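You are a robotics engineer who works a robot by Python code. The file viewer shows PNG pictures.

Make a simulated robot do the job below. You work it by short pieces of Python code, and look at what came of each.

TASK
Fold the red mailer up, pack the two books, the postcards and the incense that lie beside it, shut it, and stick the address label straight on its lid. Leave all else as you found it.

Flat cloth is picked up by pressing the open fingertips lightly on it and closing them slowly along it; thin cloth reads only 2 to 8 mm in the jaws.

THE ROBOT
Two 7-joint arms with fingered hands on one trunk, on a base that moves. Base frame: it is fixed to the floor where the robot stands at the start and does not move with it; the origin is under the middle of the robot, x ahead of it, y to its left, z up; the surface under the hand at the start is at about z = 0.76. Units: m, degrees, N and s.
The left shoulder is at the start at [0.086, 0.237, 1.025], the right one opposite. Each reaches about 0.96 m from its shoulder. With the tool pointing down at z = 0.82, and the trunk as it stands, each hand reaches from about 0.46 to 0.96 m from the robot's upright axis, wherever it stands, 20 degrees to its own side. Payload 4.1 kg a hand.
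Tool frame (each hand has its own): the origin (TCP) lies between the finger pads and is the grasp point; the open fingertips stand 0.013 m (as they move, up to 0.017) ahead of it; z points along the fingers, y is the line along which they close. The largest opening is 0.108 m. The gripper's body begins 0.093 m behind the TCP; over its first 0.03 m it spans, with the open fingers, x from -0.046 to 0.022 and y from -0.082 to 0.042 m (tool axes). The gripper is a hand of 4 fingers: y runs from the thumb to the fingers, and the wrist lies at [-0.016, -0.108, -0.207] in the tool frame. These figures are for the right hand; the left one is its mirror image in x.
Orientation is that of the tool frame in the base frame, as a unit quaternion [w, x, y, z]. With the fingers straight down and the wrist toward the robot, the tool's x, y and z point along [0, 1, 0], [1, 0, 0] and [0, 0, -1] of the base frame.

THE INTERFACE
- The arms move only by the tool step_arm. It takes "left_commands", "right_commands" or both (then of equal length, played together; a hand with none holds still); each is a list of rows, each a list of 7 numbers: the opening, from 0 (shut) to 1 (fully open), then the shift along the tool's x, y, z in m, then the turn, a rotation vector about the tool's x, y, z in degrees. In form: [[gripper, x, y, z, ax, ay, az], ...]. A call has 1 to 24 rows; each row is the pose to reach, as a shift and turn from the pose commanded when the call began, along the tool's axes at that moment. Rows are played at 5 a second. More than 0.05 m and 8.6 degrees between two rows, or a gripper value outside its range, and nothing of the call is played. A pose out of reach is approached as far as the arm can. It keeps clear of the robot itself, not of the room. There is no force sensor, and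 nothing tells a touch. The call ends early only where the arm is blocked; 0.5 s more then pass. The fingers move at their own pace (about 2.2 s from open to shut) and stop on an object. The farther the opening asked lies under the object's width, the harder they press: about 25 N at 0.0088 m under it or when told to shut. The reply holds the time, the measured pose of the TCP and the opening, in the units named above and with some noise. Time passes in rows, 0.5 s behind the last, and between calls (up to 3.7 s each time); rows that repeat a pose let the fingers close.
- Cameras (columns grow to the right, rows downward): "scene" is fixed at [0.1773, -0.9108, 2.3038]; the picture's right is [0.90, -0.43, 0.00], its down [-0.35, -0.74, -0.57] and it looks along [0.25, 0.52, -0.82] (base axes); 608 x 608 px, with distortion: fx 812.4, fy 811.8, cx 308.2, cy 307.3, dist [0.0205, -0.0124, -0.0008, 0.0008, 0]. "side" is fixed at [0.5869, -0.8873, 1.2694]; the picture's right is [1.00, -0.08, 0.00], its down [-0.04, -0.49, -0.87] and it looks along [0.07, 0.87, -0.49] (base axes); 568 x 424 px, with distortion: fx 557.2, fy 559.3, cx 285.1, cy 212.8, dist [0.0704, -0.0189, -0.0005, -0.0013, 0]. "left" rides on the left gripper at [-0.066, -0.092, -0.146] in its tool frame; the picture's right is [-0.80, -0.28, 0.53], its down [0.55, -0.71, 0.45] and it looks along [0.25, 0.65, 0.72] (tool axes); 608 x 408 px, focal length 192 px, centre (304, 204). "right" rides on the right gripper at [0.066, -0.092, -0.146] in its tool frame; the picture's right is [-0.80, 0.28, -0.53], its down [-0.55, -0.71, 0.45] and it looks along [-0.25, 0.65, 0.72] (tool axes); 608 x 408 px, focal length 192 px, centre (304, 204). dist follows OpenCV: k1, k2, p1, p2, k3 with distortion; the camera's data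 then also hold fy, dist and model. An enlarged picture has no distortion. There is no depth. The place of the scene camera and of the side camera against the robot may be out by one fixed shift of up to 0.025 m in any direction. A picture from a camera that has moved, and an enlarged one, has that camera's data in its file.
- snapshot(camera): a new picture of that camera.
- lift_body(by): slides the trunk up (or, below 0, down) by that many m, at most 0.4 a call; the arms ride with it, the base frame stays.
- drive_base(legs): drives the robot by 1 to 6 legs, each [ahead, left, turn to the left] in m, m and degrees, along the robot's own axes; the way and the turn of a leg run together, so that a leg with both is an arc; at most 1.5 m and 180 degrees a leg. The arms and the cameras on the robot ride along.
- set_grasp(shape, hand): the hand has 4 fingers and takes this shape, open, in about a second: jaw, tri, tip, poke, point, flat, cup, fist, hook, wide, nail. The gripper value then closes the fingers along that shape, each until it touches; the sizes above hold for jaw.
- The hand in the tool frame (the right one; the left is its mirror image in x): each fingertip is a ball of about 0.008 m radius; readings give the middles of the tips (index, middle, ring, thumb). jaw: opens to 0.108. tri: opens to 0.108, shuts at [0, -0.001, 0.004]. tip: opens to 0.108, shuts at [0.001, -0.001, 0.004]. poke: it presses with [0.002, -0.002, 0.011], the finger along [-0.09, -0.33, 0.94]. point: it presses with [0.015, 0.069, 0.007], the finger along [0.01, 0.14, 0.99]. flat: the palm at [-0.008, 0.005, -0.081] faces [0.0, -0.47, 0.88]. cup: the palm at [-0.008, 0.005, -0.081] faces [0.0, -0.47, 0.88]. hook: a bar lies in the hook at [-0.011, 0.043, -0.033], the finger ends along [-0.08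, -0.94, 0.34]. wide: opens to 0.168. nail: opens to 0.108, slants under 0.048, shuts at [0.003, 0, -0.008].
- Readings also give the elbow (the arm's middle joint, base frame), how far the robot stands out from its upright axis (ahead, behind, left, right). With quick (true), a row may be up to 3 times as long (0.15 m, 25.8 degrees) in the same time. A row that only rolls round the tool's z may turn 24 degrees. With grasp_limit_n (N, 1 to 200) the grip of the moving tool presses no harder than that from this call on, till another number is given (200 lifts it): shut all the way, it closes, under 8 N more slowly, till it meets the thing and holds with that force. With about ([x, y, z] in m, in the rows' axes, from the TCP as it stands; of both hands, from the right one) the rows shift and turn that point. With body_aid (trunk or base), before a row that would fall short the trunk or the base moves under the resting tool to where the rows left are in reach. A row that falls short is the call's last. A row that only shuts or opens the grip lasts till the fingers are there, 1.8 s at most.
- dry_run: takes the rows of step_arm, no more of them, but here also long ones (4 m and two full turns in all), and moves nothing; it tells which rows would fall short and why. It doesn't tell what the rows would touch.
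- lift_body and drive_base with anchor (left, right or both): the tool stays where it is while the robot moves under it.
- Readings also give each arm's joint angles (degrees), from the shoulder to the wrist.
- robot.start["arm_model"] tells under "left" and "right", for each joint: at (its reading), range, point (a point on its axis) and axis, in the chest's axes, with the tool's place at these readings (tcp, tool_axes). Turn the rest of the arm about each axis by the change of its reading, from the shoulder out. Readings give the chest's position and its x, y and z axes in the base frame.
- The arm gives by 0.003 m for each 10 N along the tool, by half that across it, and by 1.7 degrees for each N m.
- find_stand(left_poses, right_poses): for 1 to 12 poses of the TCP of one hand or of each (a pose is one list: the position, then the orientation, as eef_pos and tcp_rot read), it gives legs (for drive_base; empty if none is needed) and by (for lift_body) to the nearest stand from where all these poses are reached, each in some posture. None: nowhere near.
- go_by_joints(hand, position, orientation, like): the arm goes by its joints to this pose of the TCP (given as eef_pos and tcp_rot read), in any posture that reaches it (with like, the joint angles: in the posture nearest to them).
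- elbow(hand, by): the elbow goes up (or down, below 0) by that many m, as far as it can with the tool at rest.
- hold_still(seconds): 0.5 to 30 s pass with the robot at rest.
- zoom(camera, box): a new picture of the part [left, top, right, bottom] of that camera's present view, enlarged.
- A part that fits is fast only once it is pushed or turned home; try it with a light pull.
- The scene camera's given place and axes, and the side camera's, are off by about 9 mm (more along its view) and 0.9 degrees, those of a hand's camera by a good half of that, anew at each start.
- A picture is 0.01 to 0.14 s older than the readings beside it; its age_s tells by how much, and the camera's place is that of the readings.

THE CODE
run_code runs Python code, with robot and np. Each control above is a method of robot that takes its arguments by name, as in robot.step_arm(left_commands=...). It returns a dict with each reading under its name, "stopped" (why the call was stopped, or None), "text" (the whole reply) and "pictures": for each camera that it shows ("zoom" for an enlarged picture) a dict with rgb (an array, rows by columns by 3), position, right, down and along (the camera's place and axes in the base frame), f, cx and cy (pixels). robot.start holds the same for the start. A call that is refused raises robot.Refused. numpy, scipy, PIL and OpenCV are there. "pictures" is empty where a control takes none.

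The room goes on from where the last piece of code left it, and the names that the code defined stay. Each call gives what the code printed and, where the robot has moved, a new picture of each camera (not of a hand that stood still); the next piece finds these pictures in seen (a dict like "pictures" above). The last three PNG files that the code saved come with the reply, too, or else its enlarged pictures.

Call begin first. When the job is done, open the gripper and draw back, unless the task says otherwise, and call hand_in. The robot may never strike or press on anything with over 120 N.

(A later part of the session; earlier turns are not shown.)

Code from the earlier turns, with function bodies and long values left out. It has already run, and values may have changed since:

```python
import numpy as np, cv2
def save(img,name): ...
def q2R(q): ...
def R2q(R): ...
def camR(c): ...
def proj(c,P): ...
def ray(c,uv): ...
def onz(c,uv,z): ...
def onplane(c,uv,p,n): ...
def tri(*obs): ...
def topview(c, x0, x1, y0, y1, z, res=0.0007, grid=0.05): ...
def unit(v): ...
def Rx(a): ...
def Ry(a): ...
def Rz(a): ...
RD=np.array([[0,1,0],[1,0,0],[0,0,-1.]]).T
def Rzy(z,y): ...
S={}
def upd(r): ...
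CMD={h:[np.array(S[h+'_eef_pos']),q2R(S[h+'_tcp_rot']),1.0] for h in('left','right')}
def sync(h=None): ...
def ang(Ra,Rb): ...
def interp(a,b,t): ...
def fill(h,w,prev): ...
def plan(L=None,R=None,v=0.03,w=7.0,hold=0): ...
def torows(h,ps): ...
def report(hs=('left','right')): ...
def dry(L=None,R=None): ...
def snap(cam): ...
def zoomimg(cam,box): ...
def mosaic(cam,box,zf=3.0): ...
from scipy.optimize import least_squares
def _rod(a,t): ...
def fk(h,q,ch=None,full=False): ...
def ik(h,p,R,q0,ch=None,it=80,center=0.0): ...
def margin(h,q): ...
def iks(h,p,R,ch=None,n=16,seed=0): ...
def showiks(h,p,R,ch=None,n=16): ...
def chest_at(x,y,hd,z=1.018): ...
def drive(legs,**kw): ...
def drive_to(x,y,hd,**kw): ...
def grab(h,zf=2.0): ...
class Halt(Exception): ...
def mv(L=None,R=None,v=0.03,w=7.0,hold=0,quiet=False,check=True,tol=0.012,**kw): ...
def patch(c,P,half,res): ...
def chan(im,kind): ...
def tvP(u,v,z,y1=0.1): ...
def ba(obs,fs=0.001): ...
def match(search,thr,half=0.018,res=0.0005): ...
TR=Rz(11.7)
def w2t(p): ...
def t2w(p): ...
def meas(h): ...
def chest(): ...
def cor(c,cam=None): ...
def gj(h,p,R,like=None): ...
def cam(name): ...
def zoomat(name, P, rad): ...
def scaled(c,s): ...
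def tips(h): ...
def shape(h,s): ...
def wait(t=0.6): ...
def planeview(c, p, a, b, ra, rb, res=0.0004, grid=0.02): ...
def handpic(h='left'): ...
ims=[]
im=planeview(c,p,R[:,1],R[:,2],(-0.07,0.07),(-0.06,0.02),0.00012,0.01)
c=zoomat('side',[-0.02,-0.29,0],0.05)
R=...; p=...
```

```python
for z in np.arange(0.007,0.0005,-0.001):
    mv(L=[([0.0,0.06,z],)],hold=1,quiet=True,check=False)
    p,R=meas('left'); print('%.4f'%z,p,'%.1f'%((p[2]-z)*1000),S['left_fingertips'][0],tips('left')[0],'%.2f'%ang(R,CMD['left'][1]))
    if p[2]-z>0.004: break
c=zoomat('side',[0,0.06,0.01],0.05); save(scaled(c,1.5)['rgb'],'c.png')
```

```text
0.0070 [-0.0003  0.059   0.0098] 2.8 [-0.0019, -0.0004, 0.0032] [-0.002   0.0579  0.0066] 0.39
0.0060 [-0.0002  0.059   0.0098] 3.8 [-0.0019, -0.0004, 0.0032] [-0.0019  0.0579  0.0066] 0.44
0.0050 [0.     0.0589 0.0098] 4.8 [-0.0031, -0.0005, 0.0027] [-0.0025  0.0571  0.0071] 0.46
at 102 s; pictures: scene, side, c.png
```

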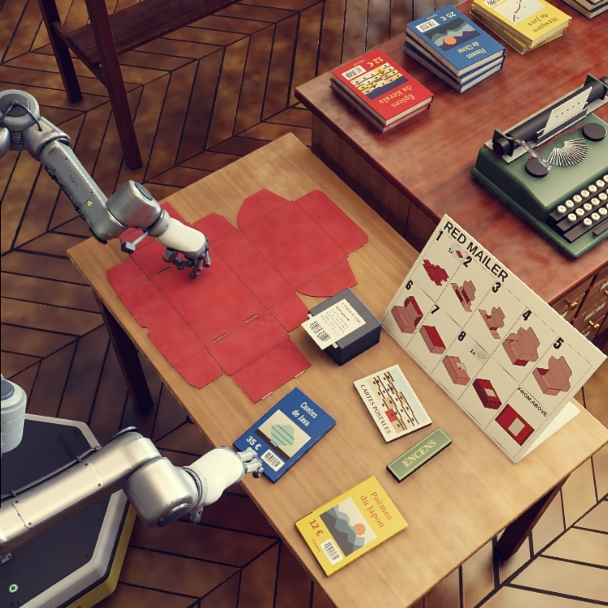

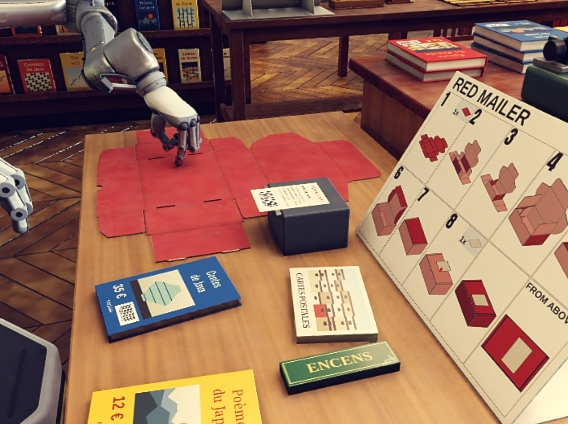

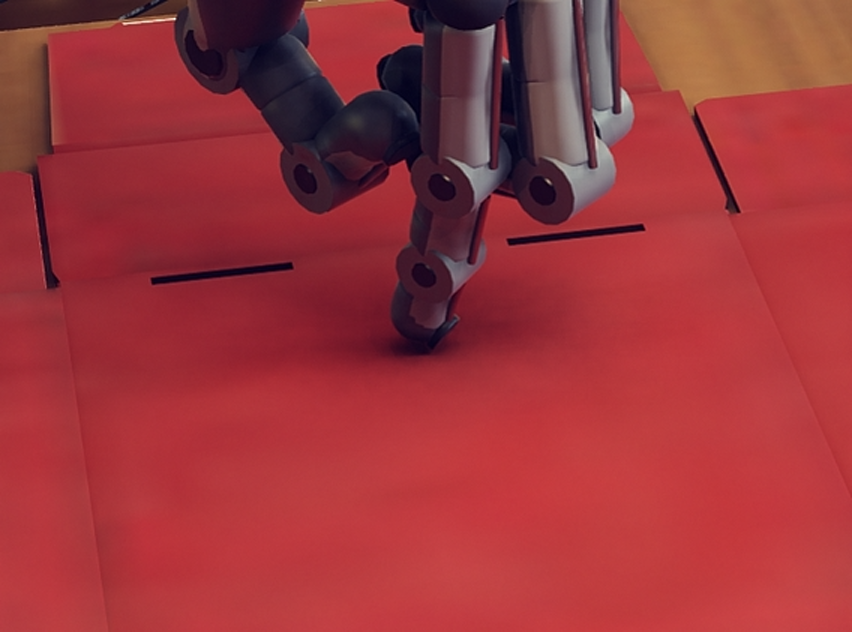

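```python
def at(P,R,t): return np.array(P,float)-R@np.array(t,float)
def touch(h,step=0.001,maxd=0.02,thr=0.0022,d=(0,0,-1)):
    d=unit(d); p0=CMD[h][0].copy(); k={'left':'L','right':'R'}[h]
    e0=(CMD[h][0]-meas(h)[0])@d; e0=float(np.clip(e0,-0.001,0.001))*0
    for i in range(1,int(maxd/step)+1):
        mv(**{k:[(p0+d*step*i,)]},hold=1,quiet=True,check=False)
        e=(CMD[h][0]-meas(h)[0])@d
        if e-e0>thr: print(h,'contact: meas',meas(h)[0],'cmd',CMD[h][0],'tips z',tips(h)[:,2]); return True
    print(h,'no contact',meas(h)[0]); return False
mv(L=[([0.0,0.06,0.05],)],quiet=True)
shape('left','jaw')
mv(L=[([0.04,0.07,0.05],Rz(-90)@RD,0.55),([0.04,0.07,0.016],)],hold=3)
touch('left',thr=0.004); print(S['left_fingertips'])
shape('right','nail')
R1=Ry(-20)@RD; TH=np.array([-0.001,-0.028,-0.004])
mv(R=[([-0.2,-0.2,0.15],RD,0.42),(at([-0.175,-0.04,0.03],R1,TH),R1)],hold=3)
print(S['right_fingertips'],tips('right'))
```

```text
left jaw None 0.1037 [[-0.0082, 0.0576, 0.0044], [0.0099, 0.0575, 0.0048], [0.0279, 0.0563, 0.0009], [0.0067, -0.0593, 0.0027]]
  left p [0.038  0.0692 0.0184] err mm [-2.  -0.8  2.4] rot err 0.2 w 0.0595 q [83.2, 44.7, -77.1, 97.1, 106.6, -49.9, -26.8]
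left contact: meas [0.038  0.0693 0.0097] cmd [0.04  0.07  0.005] tips z [0.0059 0.0062 0.0105 0.007 ]
[[-0.009, 0.037, 0.0041], [0.0102, 0.037, 0.0038], [0.0263, 0.0372, -0.0005], [0.0034, -0.0371, 0.0024]]
right nail None 0.1007 [[0.0004, 0.0614, 0.0036], [-0.0102, -0.0044, -0.0495], [-0.0265, -0.0075, -0.0538], [-0.0067, -0.0616, 0.0026]]
DRY (rows from 0 of 20): right hand would fall short: row 4, 5, 6, 7, 8, 9, 10, 11, 12, 13, 14, 15, 16, 17, 18, 19, 20 (row 4: joint 2, 4 at its end (1 is at the shoulder); short by 0.03 m and 1.0 degrees; another posture of the arm reaches the last pose; with body_aid the robot looks for a place from which the rows are in reach)
right fingertips at the last pose, as now bent (base frame): [[0.361, 0.085, 0.819], [0.286, 0.059, 0.846], [0.283, 0.041, 0.851], [0.25, 0.055, 0.778]]
Traceback (most recent call last):
  File "code25", line 17, in <module>
    mv(R=[([-0.2,-0.2,0.15],RD,0.42),(at([-0.175,-0.04,0.03],R1,TH),R1)],hold=3)
    ~~^^^^^^^^^^^^^^^^^^^^^^^^^^^^^^^^^^^^^^^^^^^^^^^^^^^^^^^^^^^^^^^^^^^^^^^^^^
Halt: dry run
at 114 s; pictures: scene, right, left, side
```

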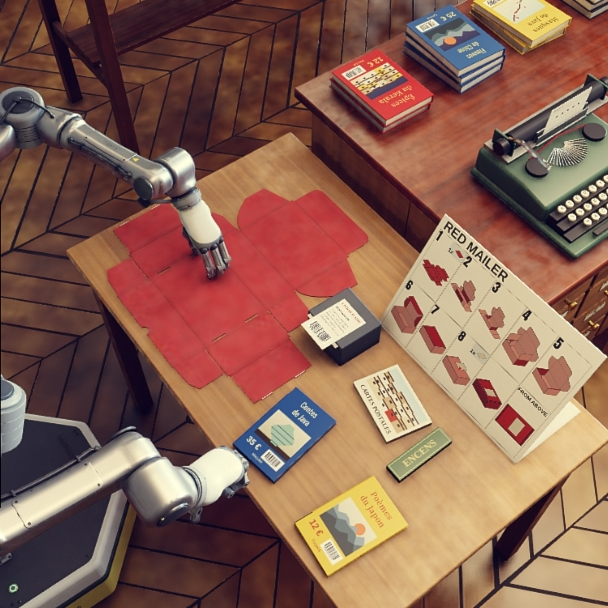

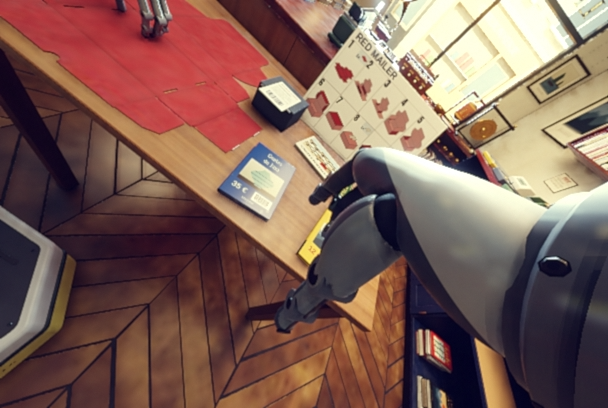

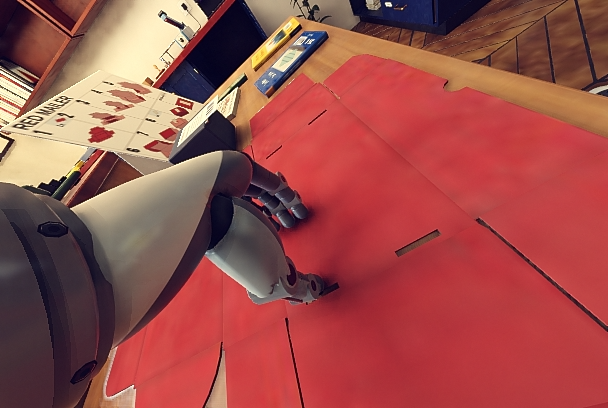

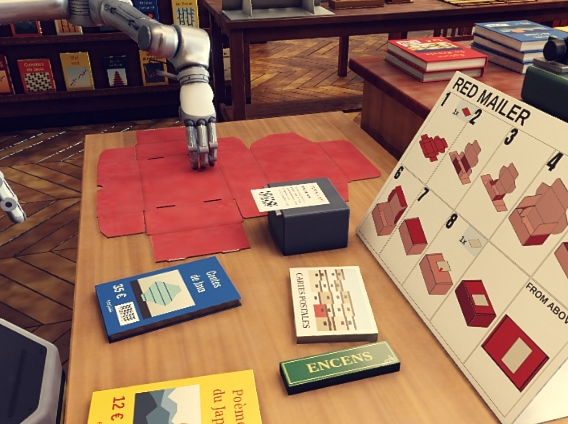

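```python
print(chest())
tests=[('right',[-0.15,-0.04,0.02],R1),('right',[-0.15,-0.04,0.02],RD),('right',[0,-0.04,0.08],RD),('right',[0.25,-0.04,0.03],RD),('right',[0.0,-0.27,0.02],Rz(90)@R1),('right',[0.0,-0.1,0.1],Rz(90)@RD),('right',[-0.12,-0.17,0.02],Rz(90)@R1),('right',[0.12,-0.17,0.02],Rz(90)@R1),('right',[0,-0.1,0.1],Rz(135)@RD),('right',[0.35,0,0.02],Ry(20)@RD),('right',[0.2,0,0.25],Ry(-60)@RD)]
for cx in(-0.6,-0.68,-0.76):
  for cz in(0.25,0.35,0.45):
    ch=(np.array([cx,0,cz]),np.eye(3)); out=[]
    for h,p,R in tests:
        q,e,a=ik(h,np.array(p),R,[70,60,-50,110,80,-75,30],ch,center=1.0)
        out.append(int(margin(h,q)) if e<0.002 and a<1 else -1)
    print(cx,cz,out)
```

```text
(array([-0.5983,  0.0707,  0.2542]), array([[ 0.9997,  0.017 ,  0.0152],
       [-0.017 ,  0.9998, -0.0009],
       [-0.0153,  0.0006,  0.9999]]))
-0.6 0.25 [7, -1, 19, 47, 36, 37, 17, 35, 25, -1, 43]
-0.6 0.35 [14, 4, 22, 41, 39, 37, 23, 36, 30, -1, 40]
-0.6 0.45 [26, 16, 31, 32, 39, 42, 32, 35, 34, -1, 38]
-0.68 0.25 [11, 8, 34, -1, 31, 41, 33, -1, 16, -1, 42]
-0.68 0.35 [22, 15, 38, -1, 32, 46, 38, -1, 21, -1, 39]
-0.68 0.45 [34, 26, 41, -1, 31, 50, 48, -1, 24, -1, 35]
-0.76 0.25 [18, 22, 44, -1, 19, 34, 42, -1, -1, -1, 37]
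-0.76 0.35 [28, 28, 45, -1, -1, 38, 44, -1, -1, -1, 33]
-0.76 0.45 [42, 36, 48, -1, -1, 41, 44, -1, -1, -1, 17]
at 114 s; pictures: none, as the robot has not moved
```

```python
mv(L=[([0.04,0.07,0.05],)],quiet=True)
r=upd(robot.lift_body(by=0.18)); sync(); print(r['stopped'],chest()[0])
def drive_T(dx,dy,dh=0,**kw):
    b=S['robot x, y, heading']; d=Rz(-b[2])@TR@np.array([dx,dy,0]); return drive([[float(d[0]),float(d[1]),float(dh)]],**kw)
drive_T(-0.03,-0.07,0.9); wait(1.0); sync(); print(chest()); report()
```

```text
None [-0.5934  0.0707  0.4345]
None [-0.1885, 0.0132, 11.8]
(array([-0.6224, -0.0005,  0.4337]), array([[ 0.9998,  0.0021,  0.0179],
       [-0.0021,  0.9999, -0.0015],
       [-0.0178,  0.0014,  0.9998]]))
  left p [0.0073 0.0083 0.2297] err mm [0. 0. 0.] rot err 0.0 w 0.0605 q [85.4, 46.5, -75.6, 99.1, 108.0, -51.7, -25.0]
  right p [-0.2891 -0.5457  0.3777] err mm [0. 0. 0.] rot err 0.0 w 0.1002 q [62.7, 146.5, -66.4, 132.5, 129.5, -41.5, -12.8]
at 122 s; pictures: scene, right, left, side
```

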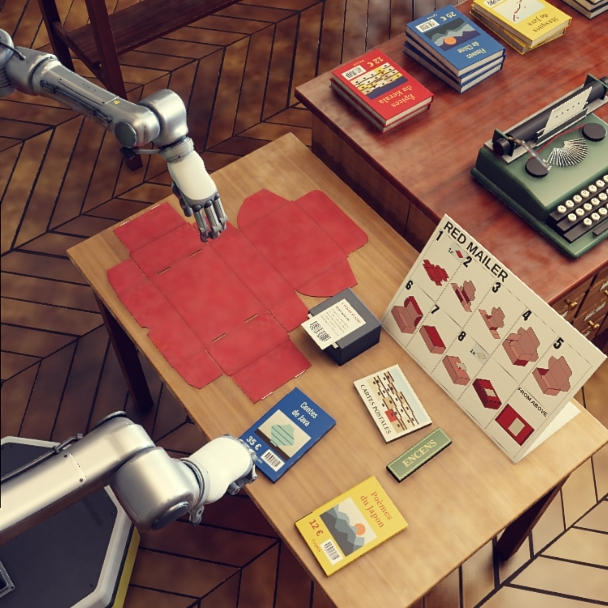

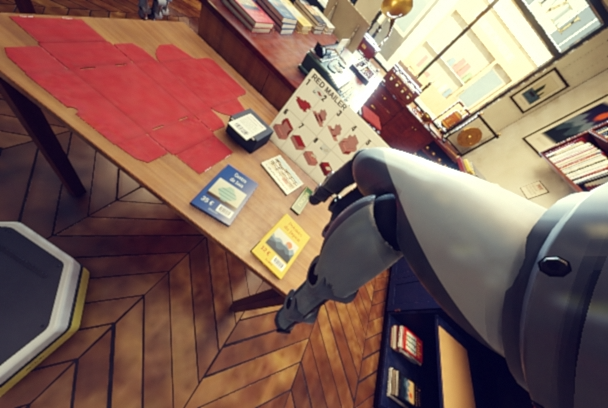

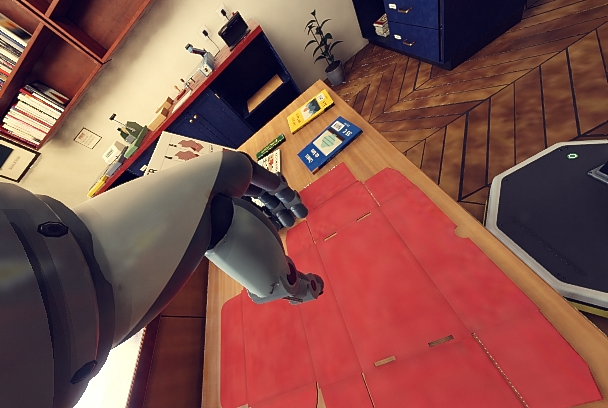

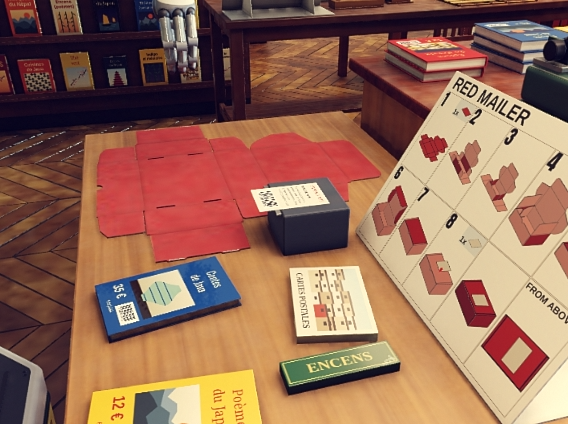

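```python
mv(L=[([0.04,0.07,0.06],Rz(-90)@RD,0.55),([0.04,0.07,0.016],)],hold=3)
touch('left',thr=0.004)
mv(R=[([-0.2,-0.2,0.15],RD,0.42),(at([-0.177,-0.04,0.02],R1,TH),R1)],hold=3)
print(S['right_fingertips'],tips('right'))
c=zoomat('side',[-0.16,-0.04,0.01],0.05); save(scaled(c,1.5)['rgb'],'c.png')
```

```text
left p [0.04   0.0687 0.0168] err mm [-0.  -1.3  0.8] rot err 0.4 w 0.0605 q [67.3, 38.8, -77.6, 80.3, 105.7, -46.8, -48.7]
left contact: meas [0.039  0.0693 0.0115] cmd [0.04  0.07  0.007] tips z [0.0079 0.0079 0.0121 0.008 ]
DRY (rows from 0 of 25): right hand would fall short: row 4, 5, 6, 7, 8, 9, 10, 11, 12, 13, 14, 15, 16, 17, 18, 19, 20, 21, 22, 23, 24 (row 4: joint 2, 4 at its end (1 is at the shoulder); short by 0.028 m and 1.0 degrees; another posture of the arm reaches the last pose; with body_aid the robot looks for a place from which the rows are in reach)
right fingertips at the last pose, as now bent (base frame): [[0.358, 0.084, 0.808], [0.282, 0.058, 0.837], [0.28, 0.04, 0.843], [0.247, 0.053, 0.767]]
Traceback (most recent call last):
  File "code28", line 4, in <module>
    mv(R=[([-0.2,-0.2,0.15],RD,0.42),(at([-0.177,-0.04,0.02],R1,TH),R1)],hold=3)
    ~~^^^^^^^^^^^^^^^^^^^^^^^^^^^^^^^^^^^^^^^^^^^^^^^^^^^^^^^^^^^^^^^^^^^^^^^^^^
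Halt: dry run
at 134 s; pictures: scene, left, side
```

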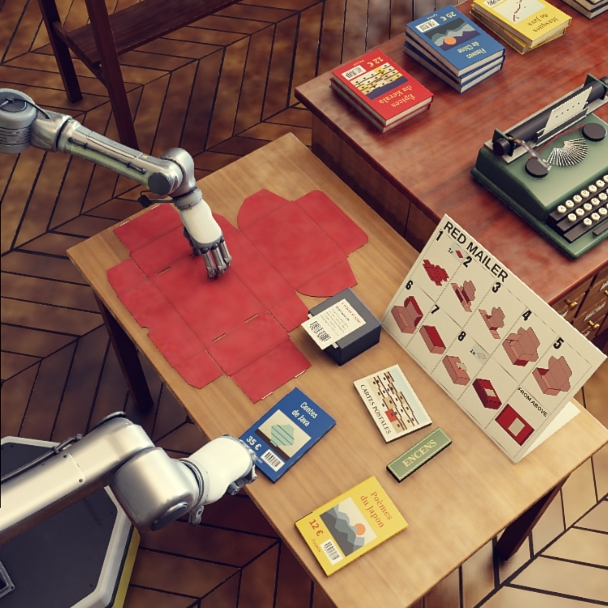

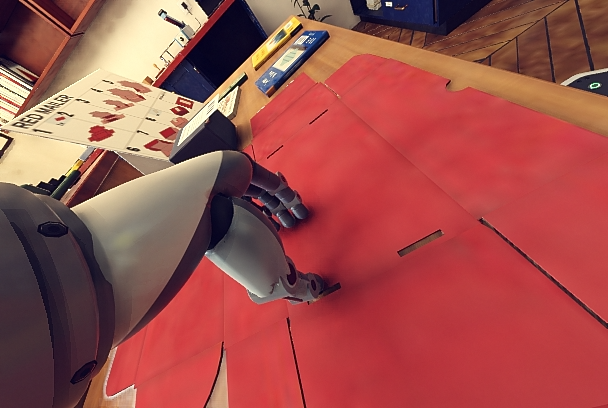

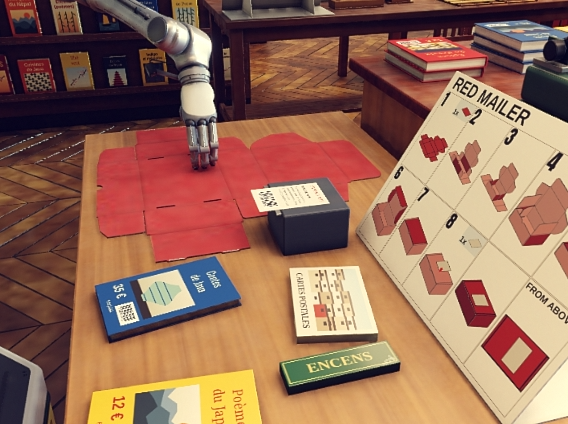

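```python
mv(R=[([-0.12,-0.48,0.22],Rz(10)@RD,0.42),([-0.12,-0.2,0.14],Rz(10)@R1),(at([-0.177,-0.04,0.02],R1,TH),R1)],hold=3)
print(S['right_fingertips'],tips('right'))
c=zoomat('side',[-0.16,-0.04,0.01],0.05); save(scaled(c,1.5)['rgb'],'c.png')
```

```text
right p [-0.1497 -0.0402  0.0265] err mm [-0.3 -1.2  0.7] rot err 0.2 w 0.0456 q [26.6, 28.7, -78.7, 122.0, -27.5, -93.4, 85.4]
[[0.0009, 0.0296, -0.0086], [-0.01, -0.0037, -0.0511], [-0.0268, -0.0067, -0.0602], [-0.0014, -0.0316, -0.0088]] [[-0.1248 -0.0394  0.0447]
 [-0.1707 -0.0503  0.0732]
 [-0.1766 -0.0671  0.0807]
 [-0.1824 -0.0416  0.0239]]
at 142 s; pictures: scene, right, side, c.png
```

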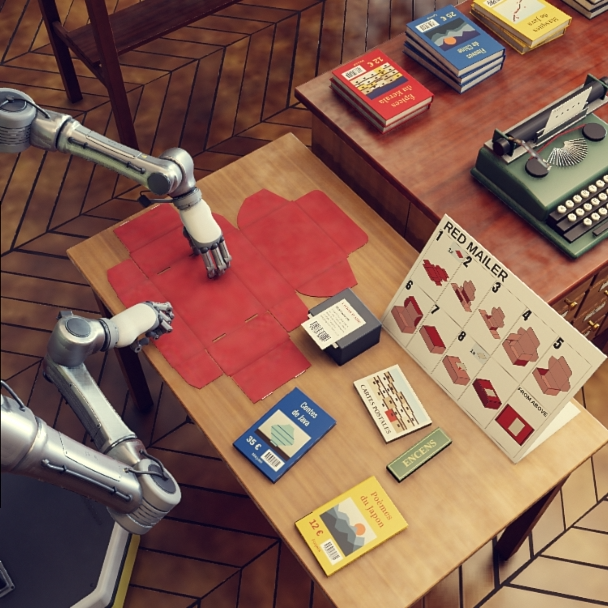

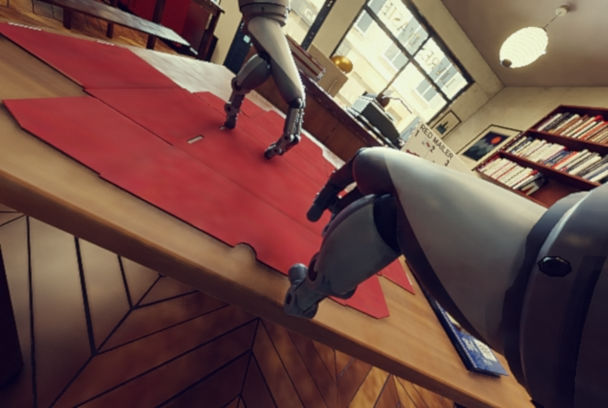

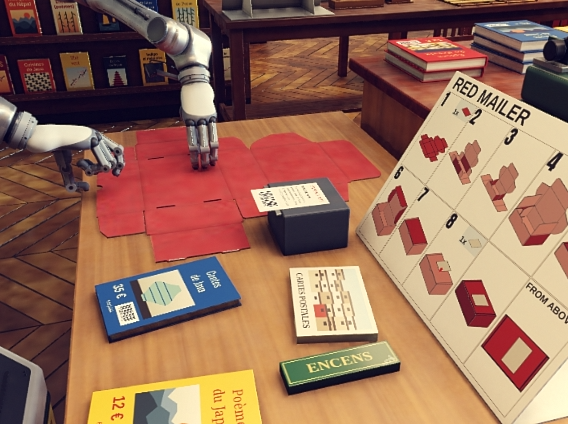

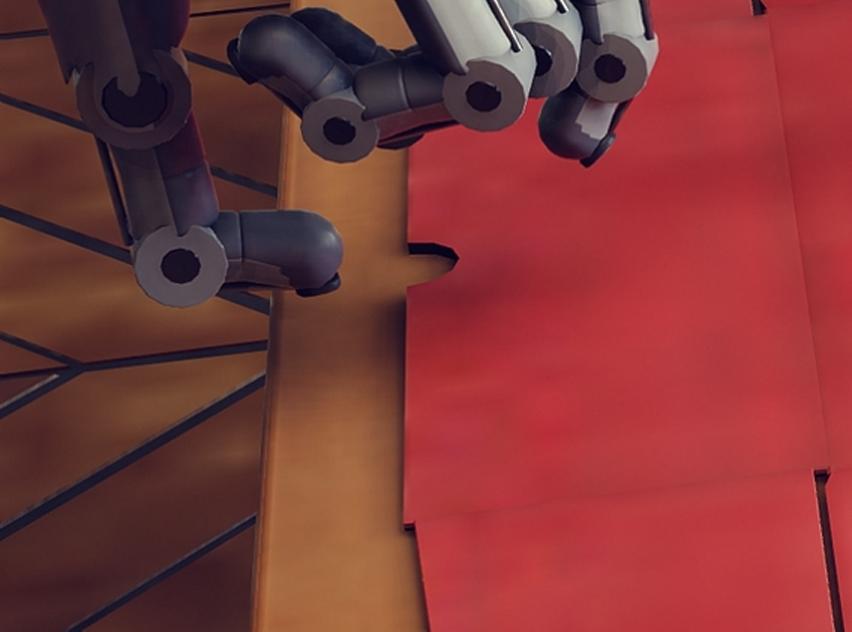

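```python
print(w2t(S['right_elbow']))
R1=Ry(-14)@RD
mv(R=[(at([-0.172,-0.04,0.008],R1,TH),R1)],hold=1)
touch('right',thr=0.002); print(S['right_fingertips'])
p0=CMD['right'][0].copy(); print(p0+R1@TH)
ims=[]
def sidepic(P,rad=0.05,s=1.0): return scaled(zoomat('side',P,rad),s)['rgb']
ims.append(sidepic([-0.16,-0.04,0.01]))
mv(R=[(p0+[0.014,0,0.0005],)],v=0.003,hold=1); print(S['right_fingertips'])
ims.append(sidepic([-0.16,-0.04,0.01]))
mv(R=[(p0+[0.018,0,0.012],)],v=0.003,hold=1); print(S['right_fingertips'])
ims.append(sidepic([-0.16,-0.04,0.01]))
save(np.hstack(ims),'c.png')
```

```text
[-0.3869 -0.3839  0.1259]
  right p [-0.145  -0.0405  0.0113] err mm [-1.2 -1.5  0.4] rot err 0.3 w 0.0456 q [27.2, 28.2, -76.1, 121.1, -19.8, -93.1, 83.7]
right contact: meas [-0.1441 -0.0405  0.0025] cmd [-0.1439 -0.039  -0.0001] tips z [0.018  0.0512 0.0594 0.003 ]
[[0.0009, 0.0296, -0.0086], [-0.01, -0.0037, -0.0511], [-0.0268, -0.0067, -0.0602], [-0.0016, -0.0316, -0.0084]]
[-0.172 -0.04  -0.003]
  right p [-0.1328 -0.0393  0.004 ] err mm [-3.  -0.3  3.6] rot err 0.5 w 0.0476 q [28.0, 28.3, -75.5, 118.8, -18.1, -90.9, 84.2]
[[0.0009, 0.0296, -0.0086], [-0.01, -0.0037, -0.0511], [-0.0268, -0.0067, -0.0602], [-0.0015, -0.0343, -0.0092]]
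  right p [-0.1272 -0.0401  0.0112] err mm [-1.3 -1.1 -0.7] rot err 0.3 w 0.0438 q [28.5, 28.3, -74.9, 119.4, -18.0, -91.5, 83.6]
[[0.0009, 0.0296, -0.0086], [-0.01, -0.0037, -0.0511], [-0.0268, -0.0067, -0.0602], [-0.0013, -0.0285, -0.0091]]
at 154 s; pictures: scene, right, side, c.png
```

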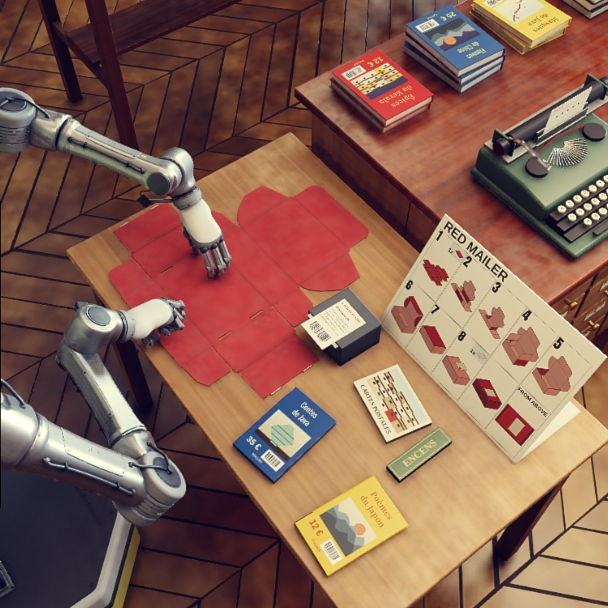

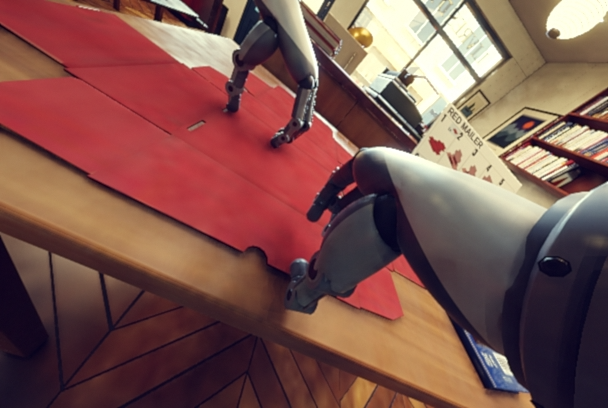

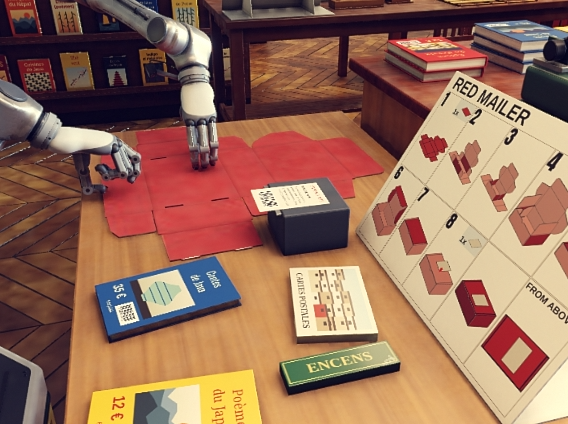

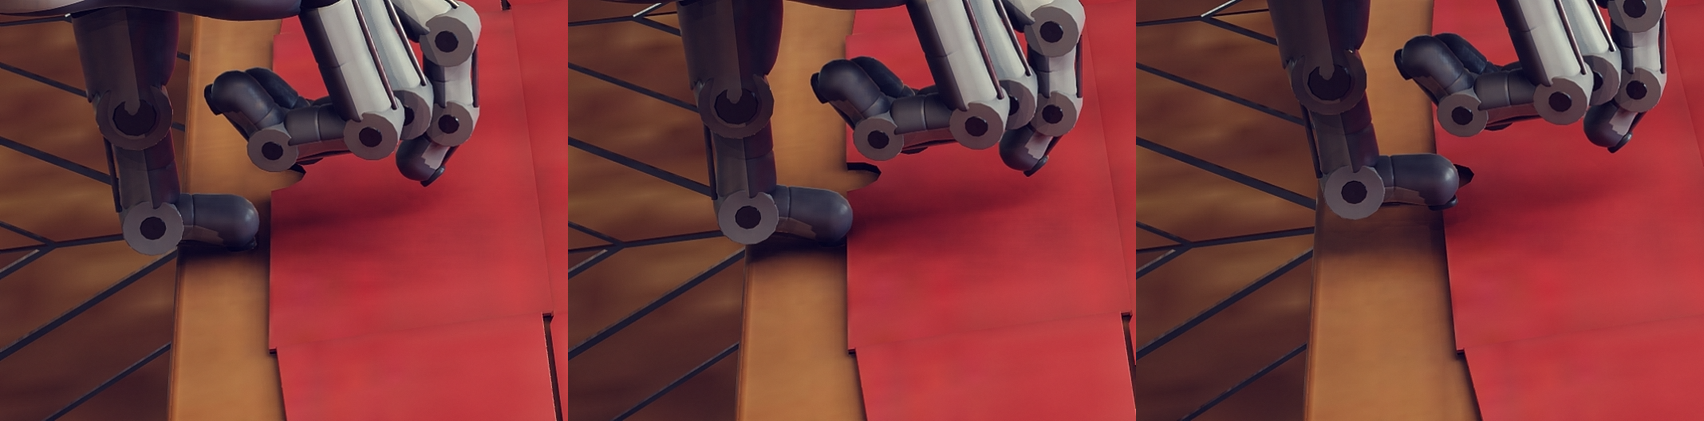

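```python
mv(R=[(CMD['right'][0]+[-0.02,0,0.03],),([-0.2,-0.25,0.12],)],quiet=True)
lib7=r'''
ZC=0.001   # mid-plane of the flat card
def _m(poly): return [(x,-y) for x,y in poly]
PAN={}
def _add(n,par,a,b,poly,mirror=False):
    PAN[n]=(par,np.array([*a,0.]),unit([b[0]-a[0],b[1]-a[1],0]),np.array([[x,y,0.] for x,y in poly]))
def _add2(n,par,a,b,poly):
    _add(n+'L',par[0],a,b,poly); _add(n+'R',par[1],(b[0],-b[1]),(a[0],-a[1]),_m(poly))
PAN['base']=(None,None,None,np.array([[-.0815,-.1205,0],[.0815,-.1205,0],[.0815,.1205,0],[-.0815,.1205,0]]))
_add('front','base',(-.0815,0),(-.0815,1),[(-.0815,-.118),(-.1645,-.118),(-.1645,-.011),(-.157,-.008),(-.154,0),(-.157,.008),(-.1645,.011),(-.1645,.118),(-.0815,.118)])
_add('back','base',(.0815,1),(.0815,0),[(.0815,-.118),(.1645,-.118),(.1645,.118),(.0815,.118)])
_add('lid','back',(.1645,1),(.1645,0),[(.1645,-.1105),(.324,-.1105),(.324,.1105),(.1645,.1105)])
_add('tuck','lid',(.324,1),(.324,0),[(.324,-.105),(.381,-.105),(.395,-.099),(.401,-.085),(.401,.085),(.395,.099),(.381,.105),(.324,.105)])
_add2('fe',('front','front'),(0,.118),(1,.118),[(-.0845,.118),(-.0845,.191),(-.088,.195),(-.147,.195),(-.159,.170),(-.162,.118)])
_add2('be',('back','back'),(0,.118),(1,.118),[(.0845,.118),(.0845,.191),(.088,.195),(.146,.195),(.159,.170),(.162,.118)])
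_add2('dust',('lid','lid'),(0,.110),(1,.110),[(.168,.110),(.175,.133),(.19,.152),(.21,.168),(.234,.184),(.291,.184),(.317,.110)])
_add2('side',('base','base'),(0,.1205),(1,.1205),[(-.083,.1205),(-.083,.204),(.083,.204),(.083,.1205)])
_add2('spine',('sideL','sideR'),(0,.204),(1,.204),[(-.079,.204),(-.079,.2105),(.079,.2105),(.079,.204)])
_add2('in',('spineL','spineR'),(0,.2105),(1,.2105),[(-.079,.2105),(-.076,.2915),(-.058,.2915),(-.056,.2945),(-.03,.2945),(-.028,.2915),(.028,.2915),(.03,.2945),(.056,.2945),(.058,.2915),(.076,.2915),(.079,.2105)])
SLOTS=[np.array([[sx*.026,sy*.112,0],[sx*.060,sy*.112,0],[sx*.060,sy*.1165,0],[sx*.026,sy*.1165,0]]) for sx in(1,-1) for sy in(1,-1)]
B=dict(x=0.,y=0.,th=0.,**{n:0. for n in PAN if n!='base'})
def panT(n,b=None):
    b=b or B
    if n=='base': return Rz(b['th']),np.array([b['x'],b['y'],ZC+b.get('z',0)])
    par,a,ax,_=PAN[n]; R,t=panT(par,b); Ri=_rod(ax,np.radians(b[n]))
    return R@Ri, t+R@(a-Ri@a)
def pp(n,p,b=None):
    R,t=panT(n,b); p=np.array(p,float)
    if p.shape[-1]==2: p=np.concatenate([p,np.zeros(p.shape[:-1]+(1,))],-1)
    return p@R.T+t
def bp(x,y,z=0): return Rz(B['th'])@np.array([x,y,0.])+np.array([B['x'],B['y'],z])
def bR(R): return Rz(B['th'])@R
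def dense(poly,step=0.004):
    out=[]
    for a,b in zip(poly,np.roll(poly,-1,0)):
        n=max(1,int(np.linalg.norm(b-a)/step)); out+= [a+(b-a)*k/n for k in range(n)]
    return np.array(out)
def overlay(c,b=None,names=None,col=(0,255,255),dots=True):
    im=c['rgb'].copy()
    polys=[pp(n,dense(PAN[n][3],0.003),b) for n in (names or PAN)]+([pp('base',dense(s,0.003),b) for s in SLOTS] if not names or 'base' in names else [])
    for P in polys:
        ok=(P-c['position'])@c['along']>0.02
        for u,v in proj(c,P[ok])-0.5:
            if 0<=u<im.shape[1] and 0<=v<im.shape[0]: cv2.circle(im,(int(u*16),int(v*16)),14,col,-1,cv2.LINE_AA,4)
    return im
def redmask(im):
    im=im.astype(np.float32); return ((im[...,0]>1.9*im[...,1])&(im[...,0]>70)&(im[...,2]>0.75*im[...,1])&(im[...,2]<1.5*im[...,1]+10))
def sceneview(rad=0.36,P=None,s=1.8): return scaled(zoomat('scene',bp(0.08,0,0.03) if P is None else P,rad),s)
def sideview(rad=0.3,P=None,s=2.0): return scaled(zoomat('side',bp(0.08,0,0.06) if P is None else P,rad),s)
def fit(keys,obs,b=None):
    # obs: (camera, panel, point on the flat blank, pixel)
    b=b or B
    def res(x):
        bb=dict(b); bb.update({k:v*(0.001 if k in 'xyz' else 1) for k,v in zip(keys,x)}); out=[]
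        for c,n,p,uv in obs:
            P=pp(n,p,bb); out+=list((proj(c,P)-uv)*((P-c['position'])@c['along'])/c['f']*1000)
        return np.array(out)
    s=least_squares(res,[b[k]*(1000 if k in 'xyz' else 1) for k in keys]); b.update({k:float(v*(0.001 if k in 'xyz' else 1)) for k,v in zip(keys,s.x)})
    print({k:round(b[k],4) for k in keys},'res mm',np.round(s.fun,1))
def edgefit(cs,keys,names=None,b=None,rng=(0.012,0.006,0.003),quiet=False):
    # fit by the red / not-red outline
    b=b or B; names=names or list(PAN); ms=[cv2.GaussianBlur(redmask(c['rgb']).astype(np.float32),(0,0),1.0) for c in cs]
    sc={k:(0.001 if k in('x','y','z') else 1) for k in keys}
    for r in rng:
        obs=[]
        for c,m in zip(cs,ms):
            sil=np.zeros(m.shape,np.uint8)
            for n in PAN: cv2.fillPoly(sil,[np.int32(np.clip(proj(c,pp(n,PAN[n][3],b)),-5000,5000)*16)],1,8,4)
            sil=cv2.morphologyEx(sil,cv2.MORPH_CLOSE,np.ones((7,7),np.uint8))
            for n in names:
                d=dense(PAN[n][3],0.004); P=pp(n,d,b); uv=proj(c,P); t=np.roll(uv,-1,0)-uv
                for i in range(len(d)):
                    dep=(P[i]-c['position'])@c['along']
                    if dep<0.03 or np.linalg.norm(t[i])<0.3: continue
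                    nn=unit([t[i][1],-t[i][0]]); k=c['f']/dep; L=max(4,int(r*k))
                    if not(L<uv[i,0]<m.shape[1]-L-1 and L<uv[i,1]<m.shape[0]-L-1): continue
                    q=min(L,4); a1=sil[int(uv[i,1]+nn[1]*q),int(uv[i,0]+nn[0]*q)]; a2=sil[int(uv[i,1]-nn[1]*q),int(uv[i,0]-nn[0]*q)]
                    if a1==a2: continue
                    if a1: nn=-nn
                    s=np.arange(-L,L+1); xy=(uv[i]-0.5+s[:,None]*nn).astype(np.float32)
                    pr=cv2.remap(m,xy[None,:,0],xy[None,:,1],cv2.INTER_LINEAR)[0]
                    j=np.where((pr[:-1]>=0.5)&(pr[1:]<0.5))[0]
                    if len(j)==0: continue
                    j=j[np.argmin(np.abs(s[j]))]; e=s[j]+(pr[j]-0.5)/(pr[j]-pr[j+1])
                    obs.append((c,n,d[i],uv[i]+nn*e,nn,k))
        grp={}
        for o in obs: grp.setdefault((id(o[0]),o[1]),[]).append(o)
        grp=[(g[0][0],g[0][1],np.array([o[2] for o in g]),np.array([o[3] for o in g]),np.array([o[4] for o in g]),np.array([o[5] for o in g])) for g in grp.values()]
        x0=np.array([b[k]/sc[k] for k in keys])
        def res(x):
            bb=dict(b); bb.update({k:v*sc[k] for k,v in zip(keys,x)})
            return np.concatenate([((proj(c,pp(n,d,bb))-uv)*nn).sum(1)/k*1000 for c,n,d,uv,nn,k in grp]+[(x-x0)*0.05])
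        s=least_squares(res,x0,loss='cauchy',f_scale=r*250); b.update({k:float(v*sc[k]) for k,v in zip(keys,s.x)})
    if not quiet: print({k:round(b[k],4 if sc[k]<1 else 1) for k in keys},len(obs),'med %.2f mm'%np.median(np.abs(s.fun)))
'''
open('lib7.py','w').write(lib7); exec(lib7)
c=sceneview(); edgefit([c],['x','y','th'],rng=(0.025,0.015,0.008,0.003)); save(overlay(c),'a.png')
```

```text
DRY (rows from 0 of 10): right hand would fall short: row 9, 10 (row 9: joint 4 at its end (1 is at the shoulder); short by 0.015 m and 0.0 degrees; the last pose is in reach with the trunk moved by 0.05 m; with body_aid the robot looks for a place from which the rows are in reach)
right fingertips at the last pose, as now bent (base frame): [[0.32, -0.138, 0.9], [0.28, -0.158, 0.933], [0.279, -0.175, 0.942], [0.265, -0.152, 0.888]]
Traceback (most recent call last):
  File "code31", line 2, in <module>
    mv(R=[(CMD['right'][0]+[-0.02,0,0.03],),([-0.2,-0.25,0.12],)],quiet=True)
    ~~^^^^^^^^^^^^^^^^^^^^^^^^^^^^^^^^^^^^^^^^^^^^^^^^^^^^^^^^^^^^^^^^^^^^^^^
Halt: dry run
at 154 s; pictures: scene, side
```

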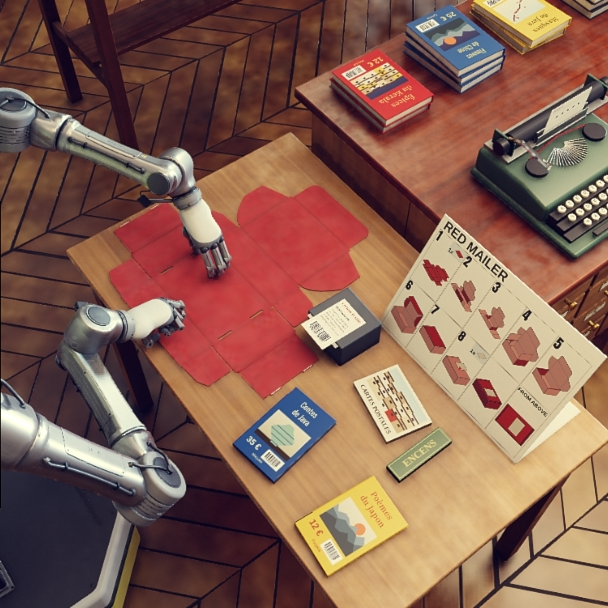

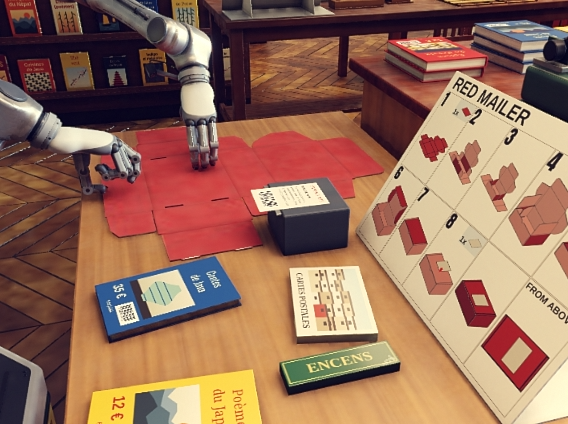

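```python
import linecache
src=''.join(linecache.getlines('code31')); print(len(src))
lib7=src.split("lib7=r'''")[1].split("'''")[0]
open('lib7.py','w').write(lib7); exec(lib7)
mv(R=[(CMD['right'][0]+[-0.02,0,0.03],),([-0.17,-0.1,0.06],)],quiet=True)
c=sceneview(); edgefit([c],['x','y','th'],rng=(0.025,0.015,0.008,0.003)); save(overlay(c),'a.png')
```

```text
6712
{'x': 0.0107, 'y': 0.0005, 'th': 2.4} 492 med 0.80 mm
at 155 s; pictures: scene, right, side, a.png
```

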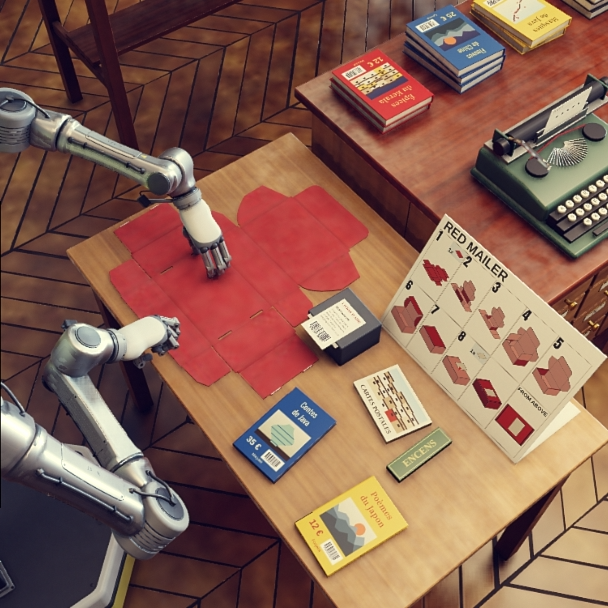

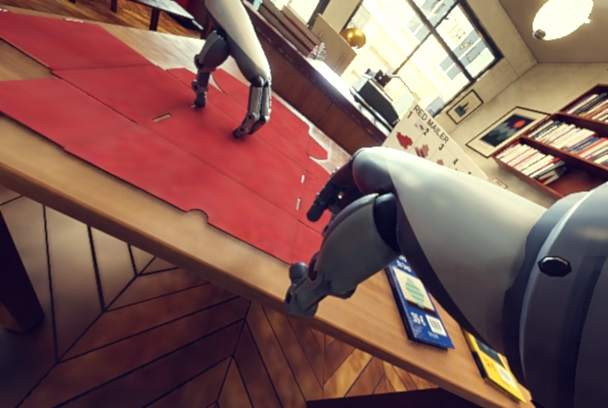

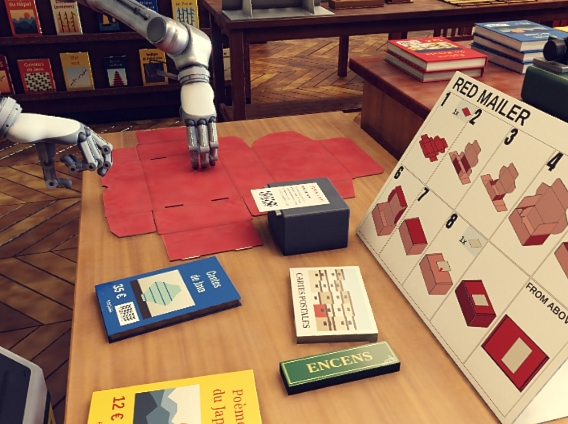

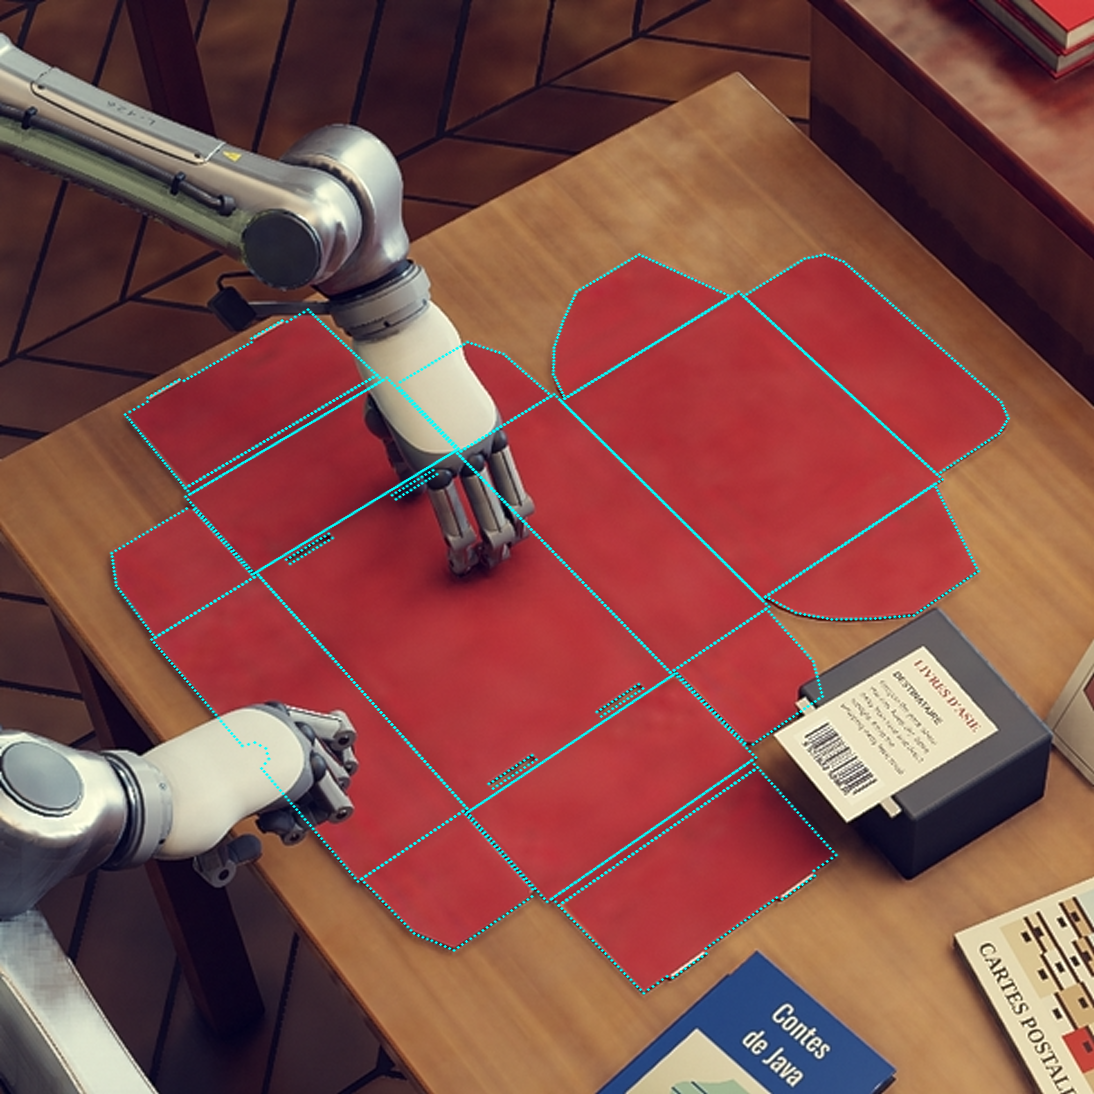

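```python
print(S['left_fingertips'],tips('left')); report(['left'])
p=CMD['left'][0].copy()
mv(L=[(p+[0,0,0.015],)],quiet=True,hold=1)
mv(L=[([0.03,0.02,0.03],Rz(-60)@RD,0.8),([0.03,0.02,0.016],)],hold=3)
touch('left',thr=0.003)
p=CMD['left'][0].copy()
mv(L=[(p+[-0.04,0.01,0],Rz(-61)@RD)],v=0.005,hold=1); print(S['left_fingertips'])
B['x']-=0.04; B['y']+=0.01
c=sceneview(); edgefit([c],['x','y','th'],rng=(0.025,0.015,0.008,0.003)); save(overlay(c),'a.png')
```

```text
[[-0.0087, 0.0368, 0.0034], [0.0091, 0.038, 0.0032], [0.0263, 0.0372, -0.0005], [0.0037, -0.0379, 0.0028]] [[0.0306 0.0344 0.0083]
 [0.0484 0.0332 0.0085]
 [0.0656 0.034  0.0123]
 [0.043  0.1091 0.0083]]
  left p [0.0393 0.0712 0.0114] err mm [-0.7  1.2  4.4] rot err 0.5 w 0.059 q [66.5, 38.8, -77.3, 80.2, 105.3, -46.3, -49.4]
  left p [0.0297 0.018  0.0163] err mm [-0.3 -2.   0.3] rot err 0.5 w 0.088 q [68.1, 39.5, -89.0, 94.6, 60.2, -32.1, 21.3]
left contact: meas [0.0306 0.0186 0.0108] cmd [0.03  0.02  0.007] tips z [0.007  0.0073 0.0109 0.0071]
  left p [-0.0095  0.0293  0.0116] err mm [ 0.5 -0.7  4.6] rot err 0.7 w 0.0879 q [63.8, 42.7, -88.0, 101.9, 50.1, -33.6, 27.5]
[[-0.0077, 0.051, 0.0042], [0.0096, 0.0491, 0.0038], [0.0268, 0.0518, 0.0002], [0.006, -0.0511, 0.0033]]
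{'x': 0.0108, 'y': 0.0006, 'th': 2.4} 438 med 0.64 mm
at 166 s; pictures: scene, left, side, a.png
```

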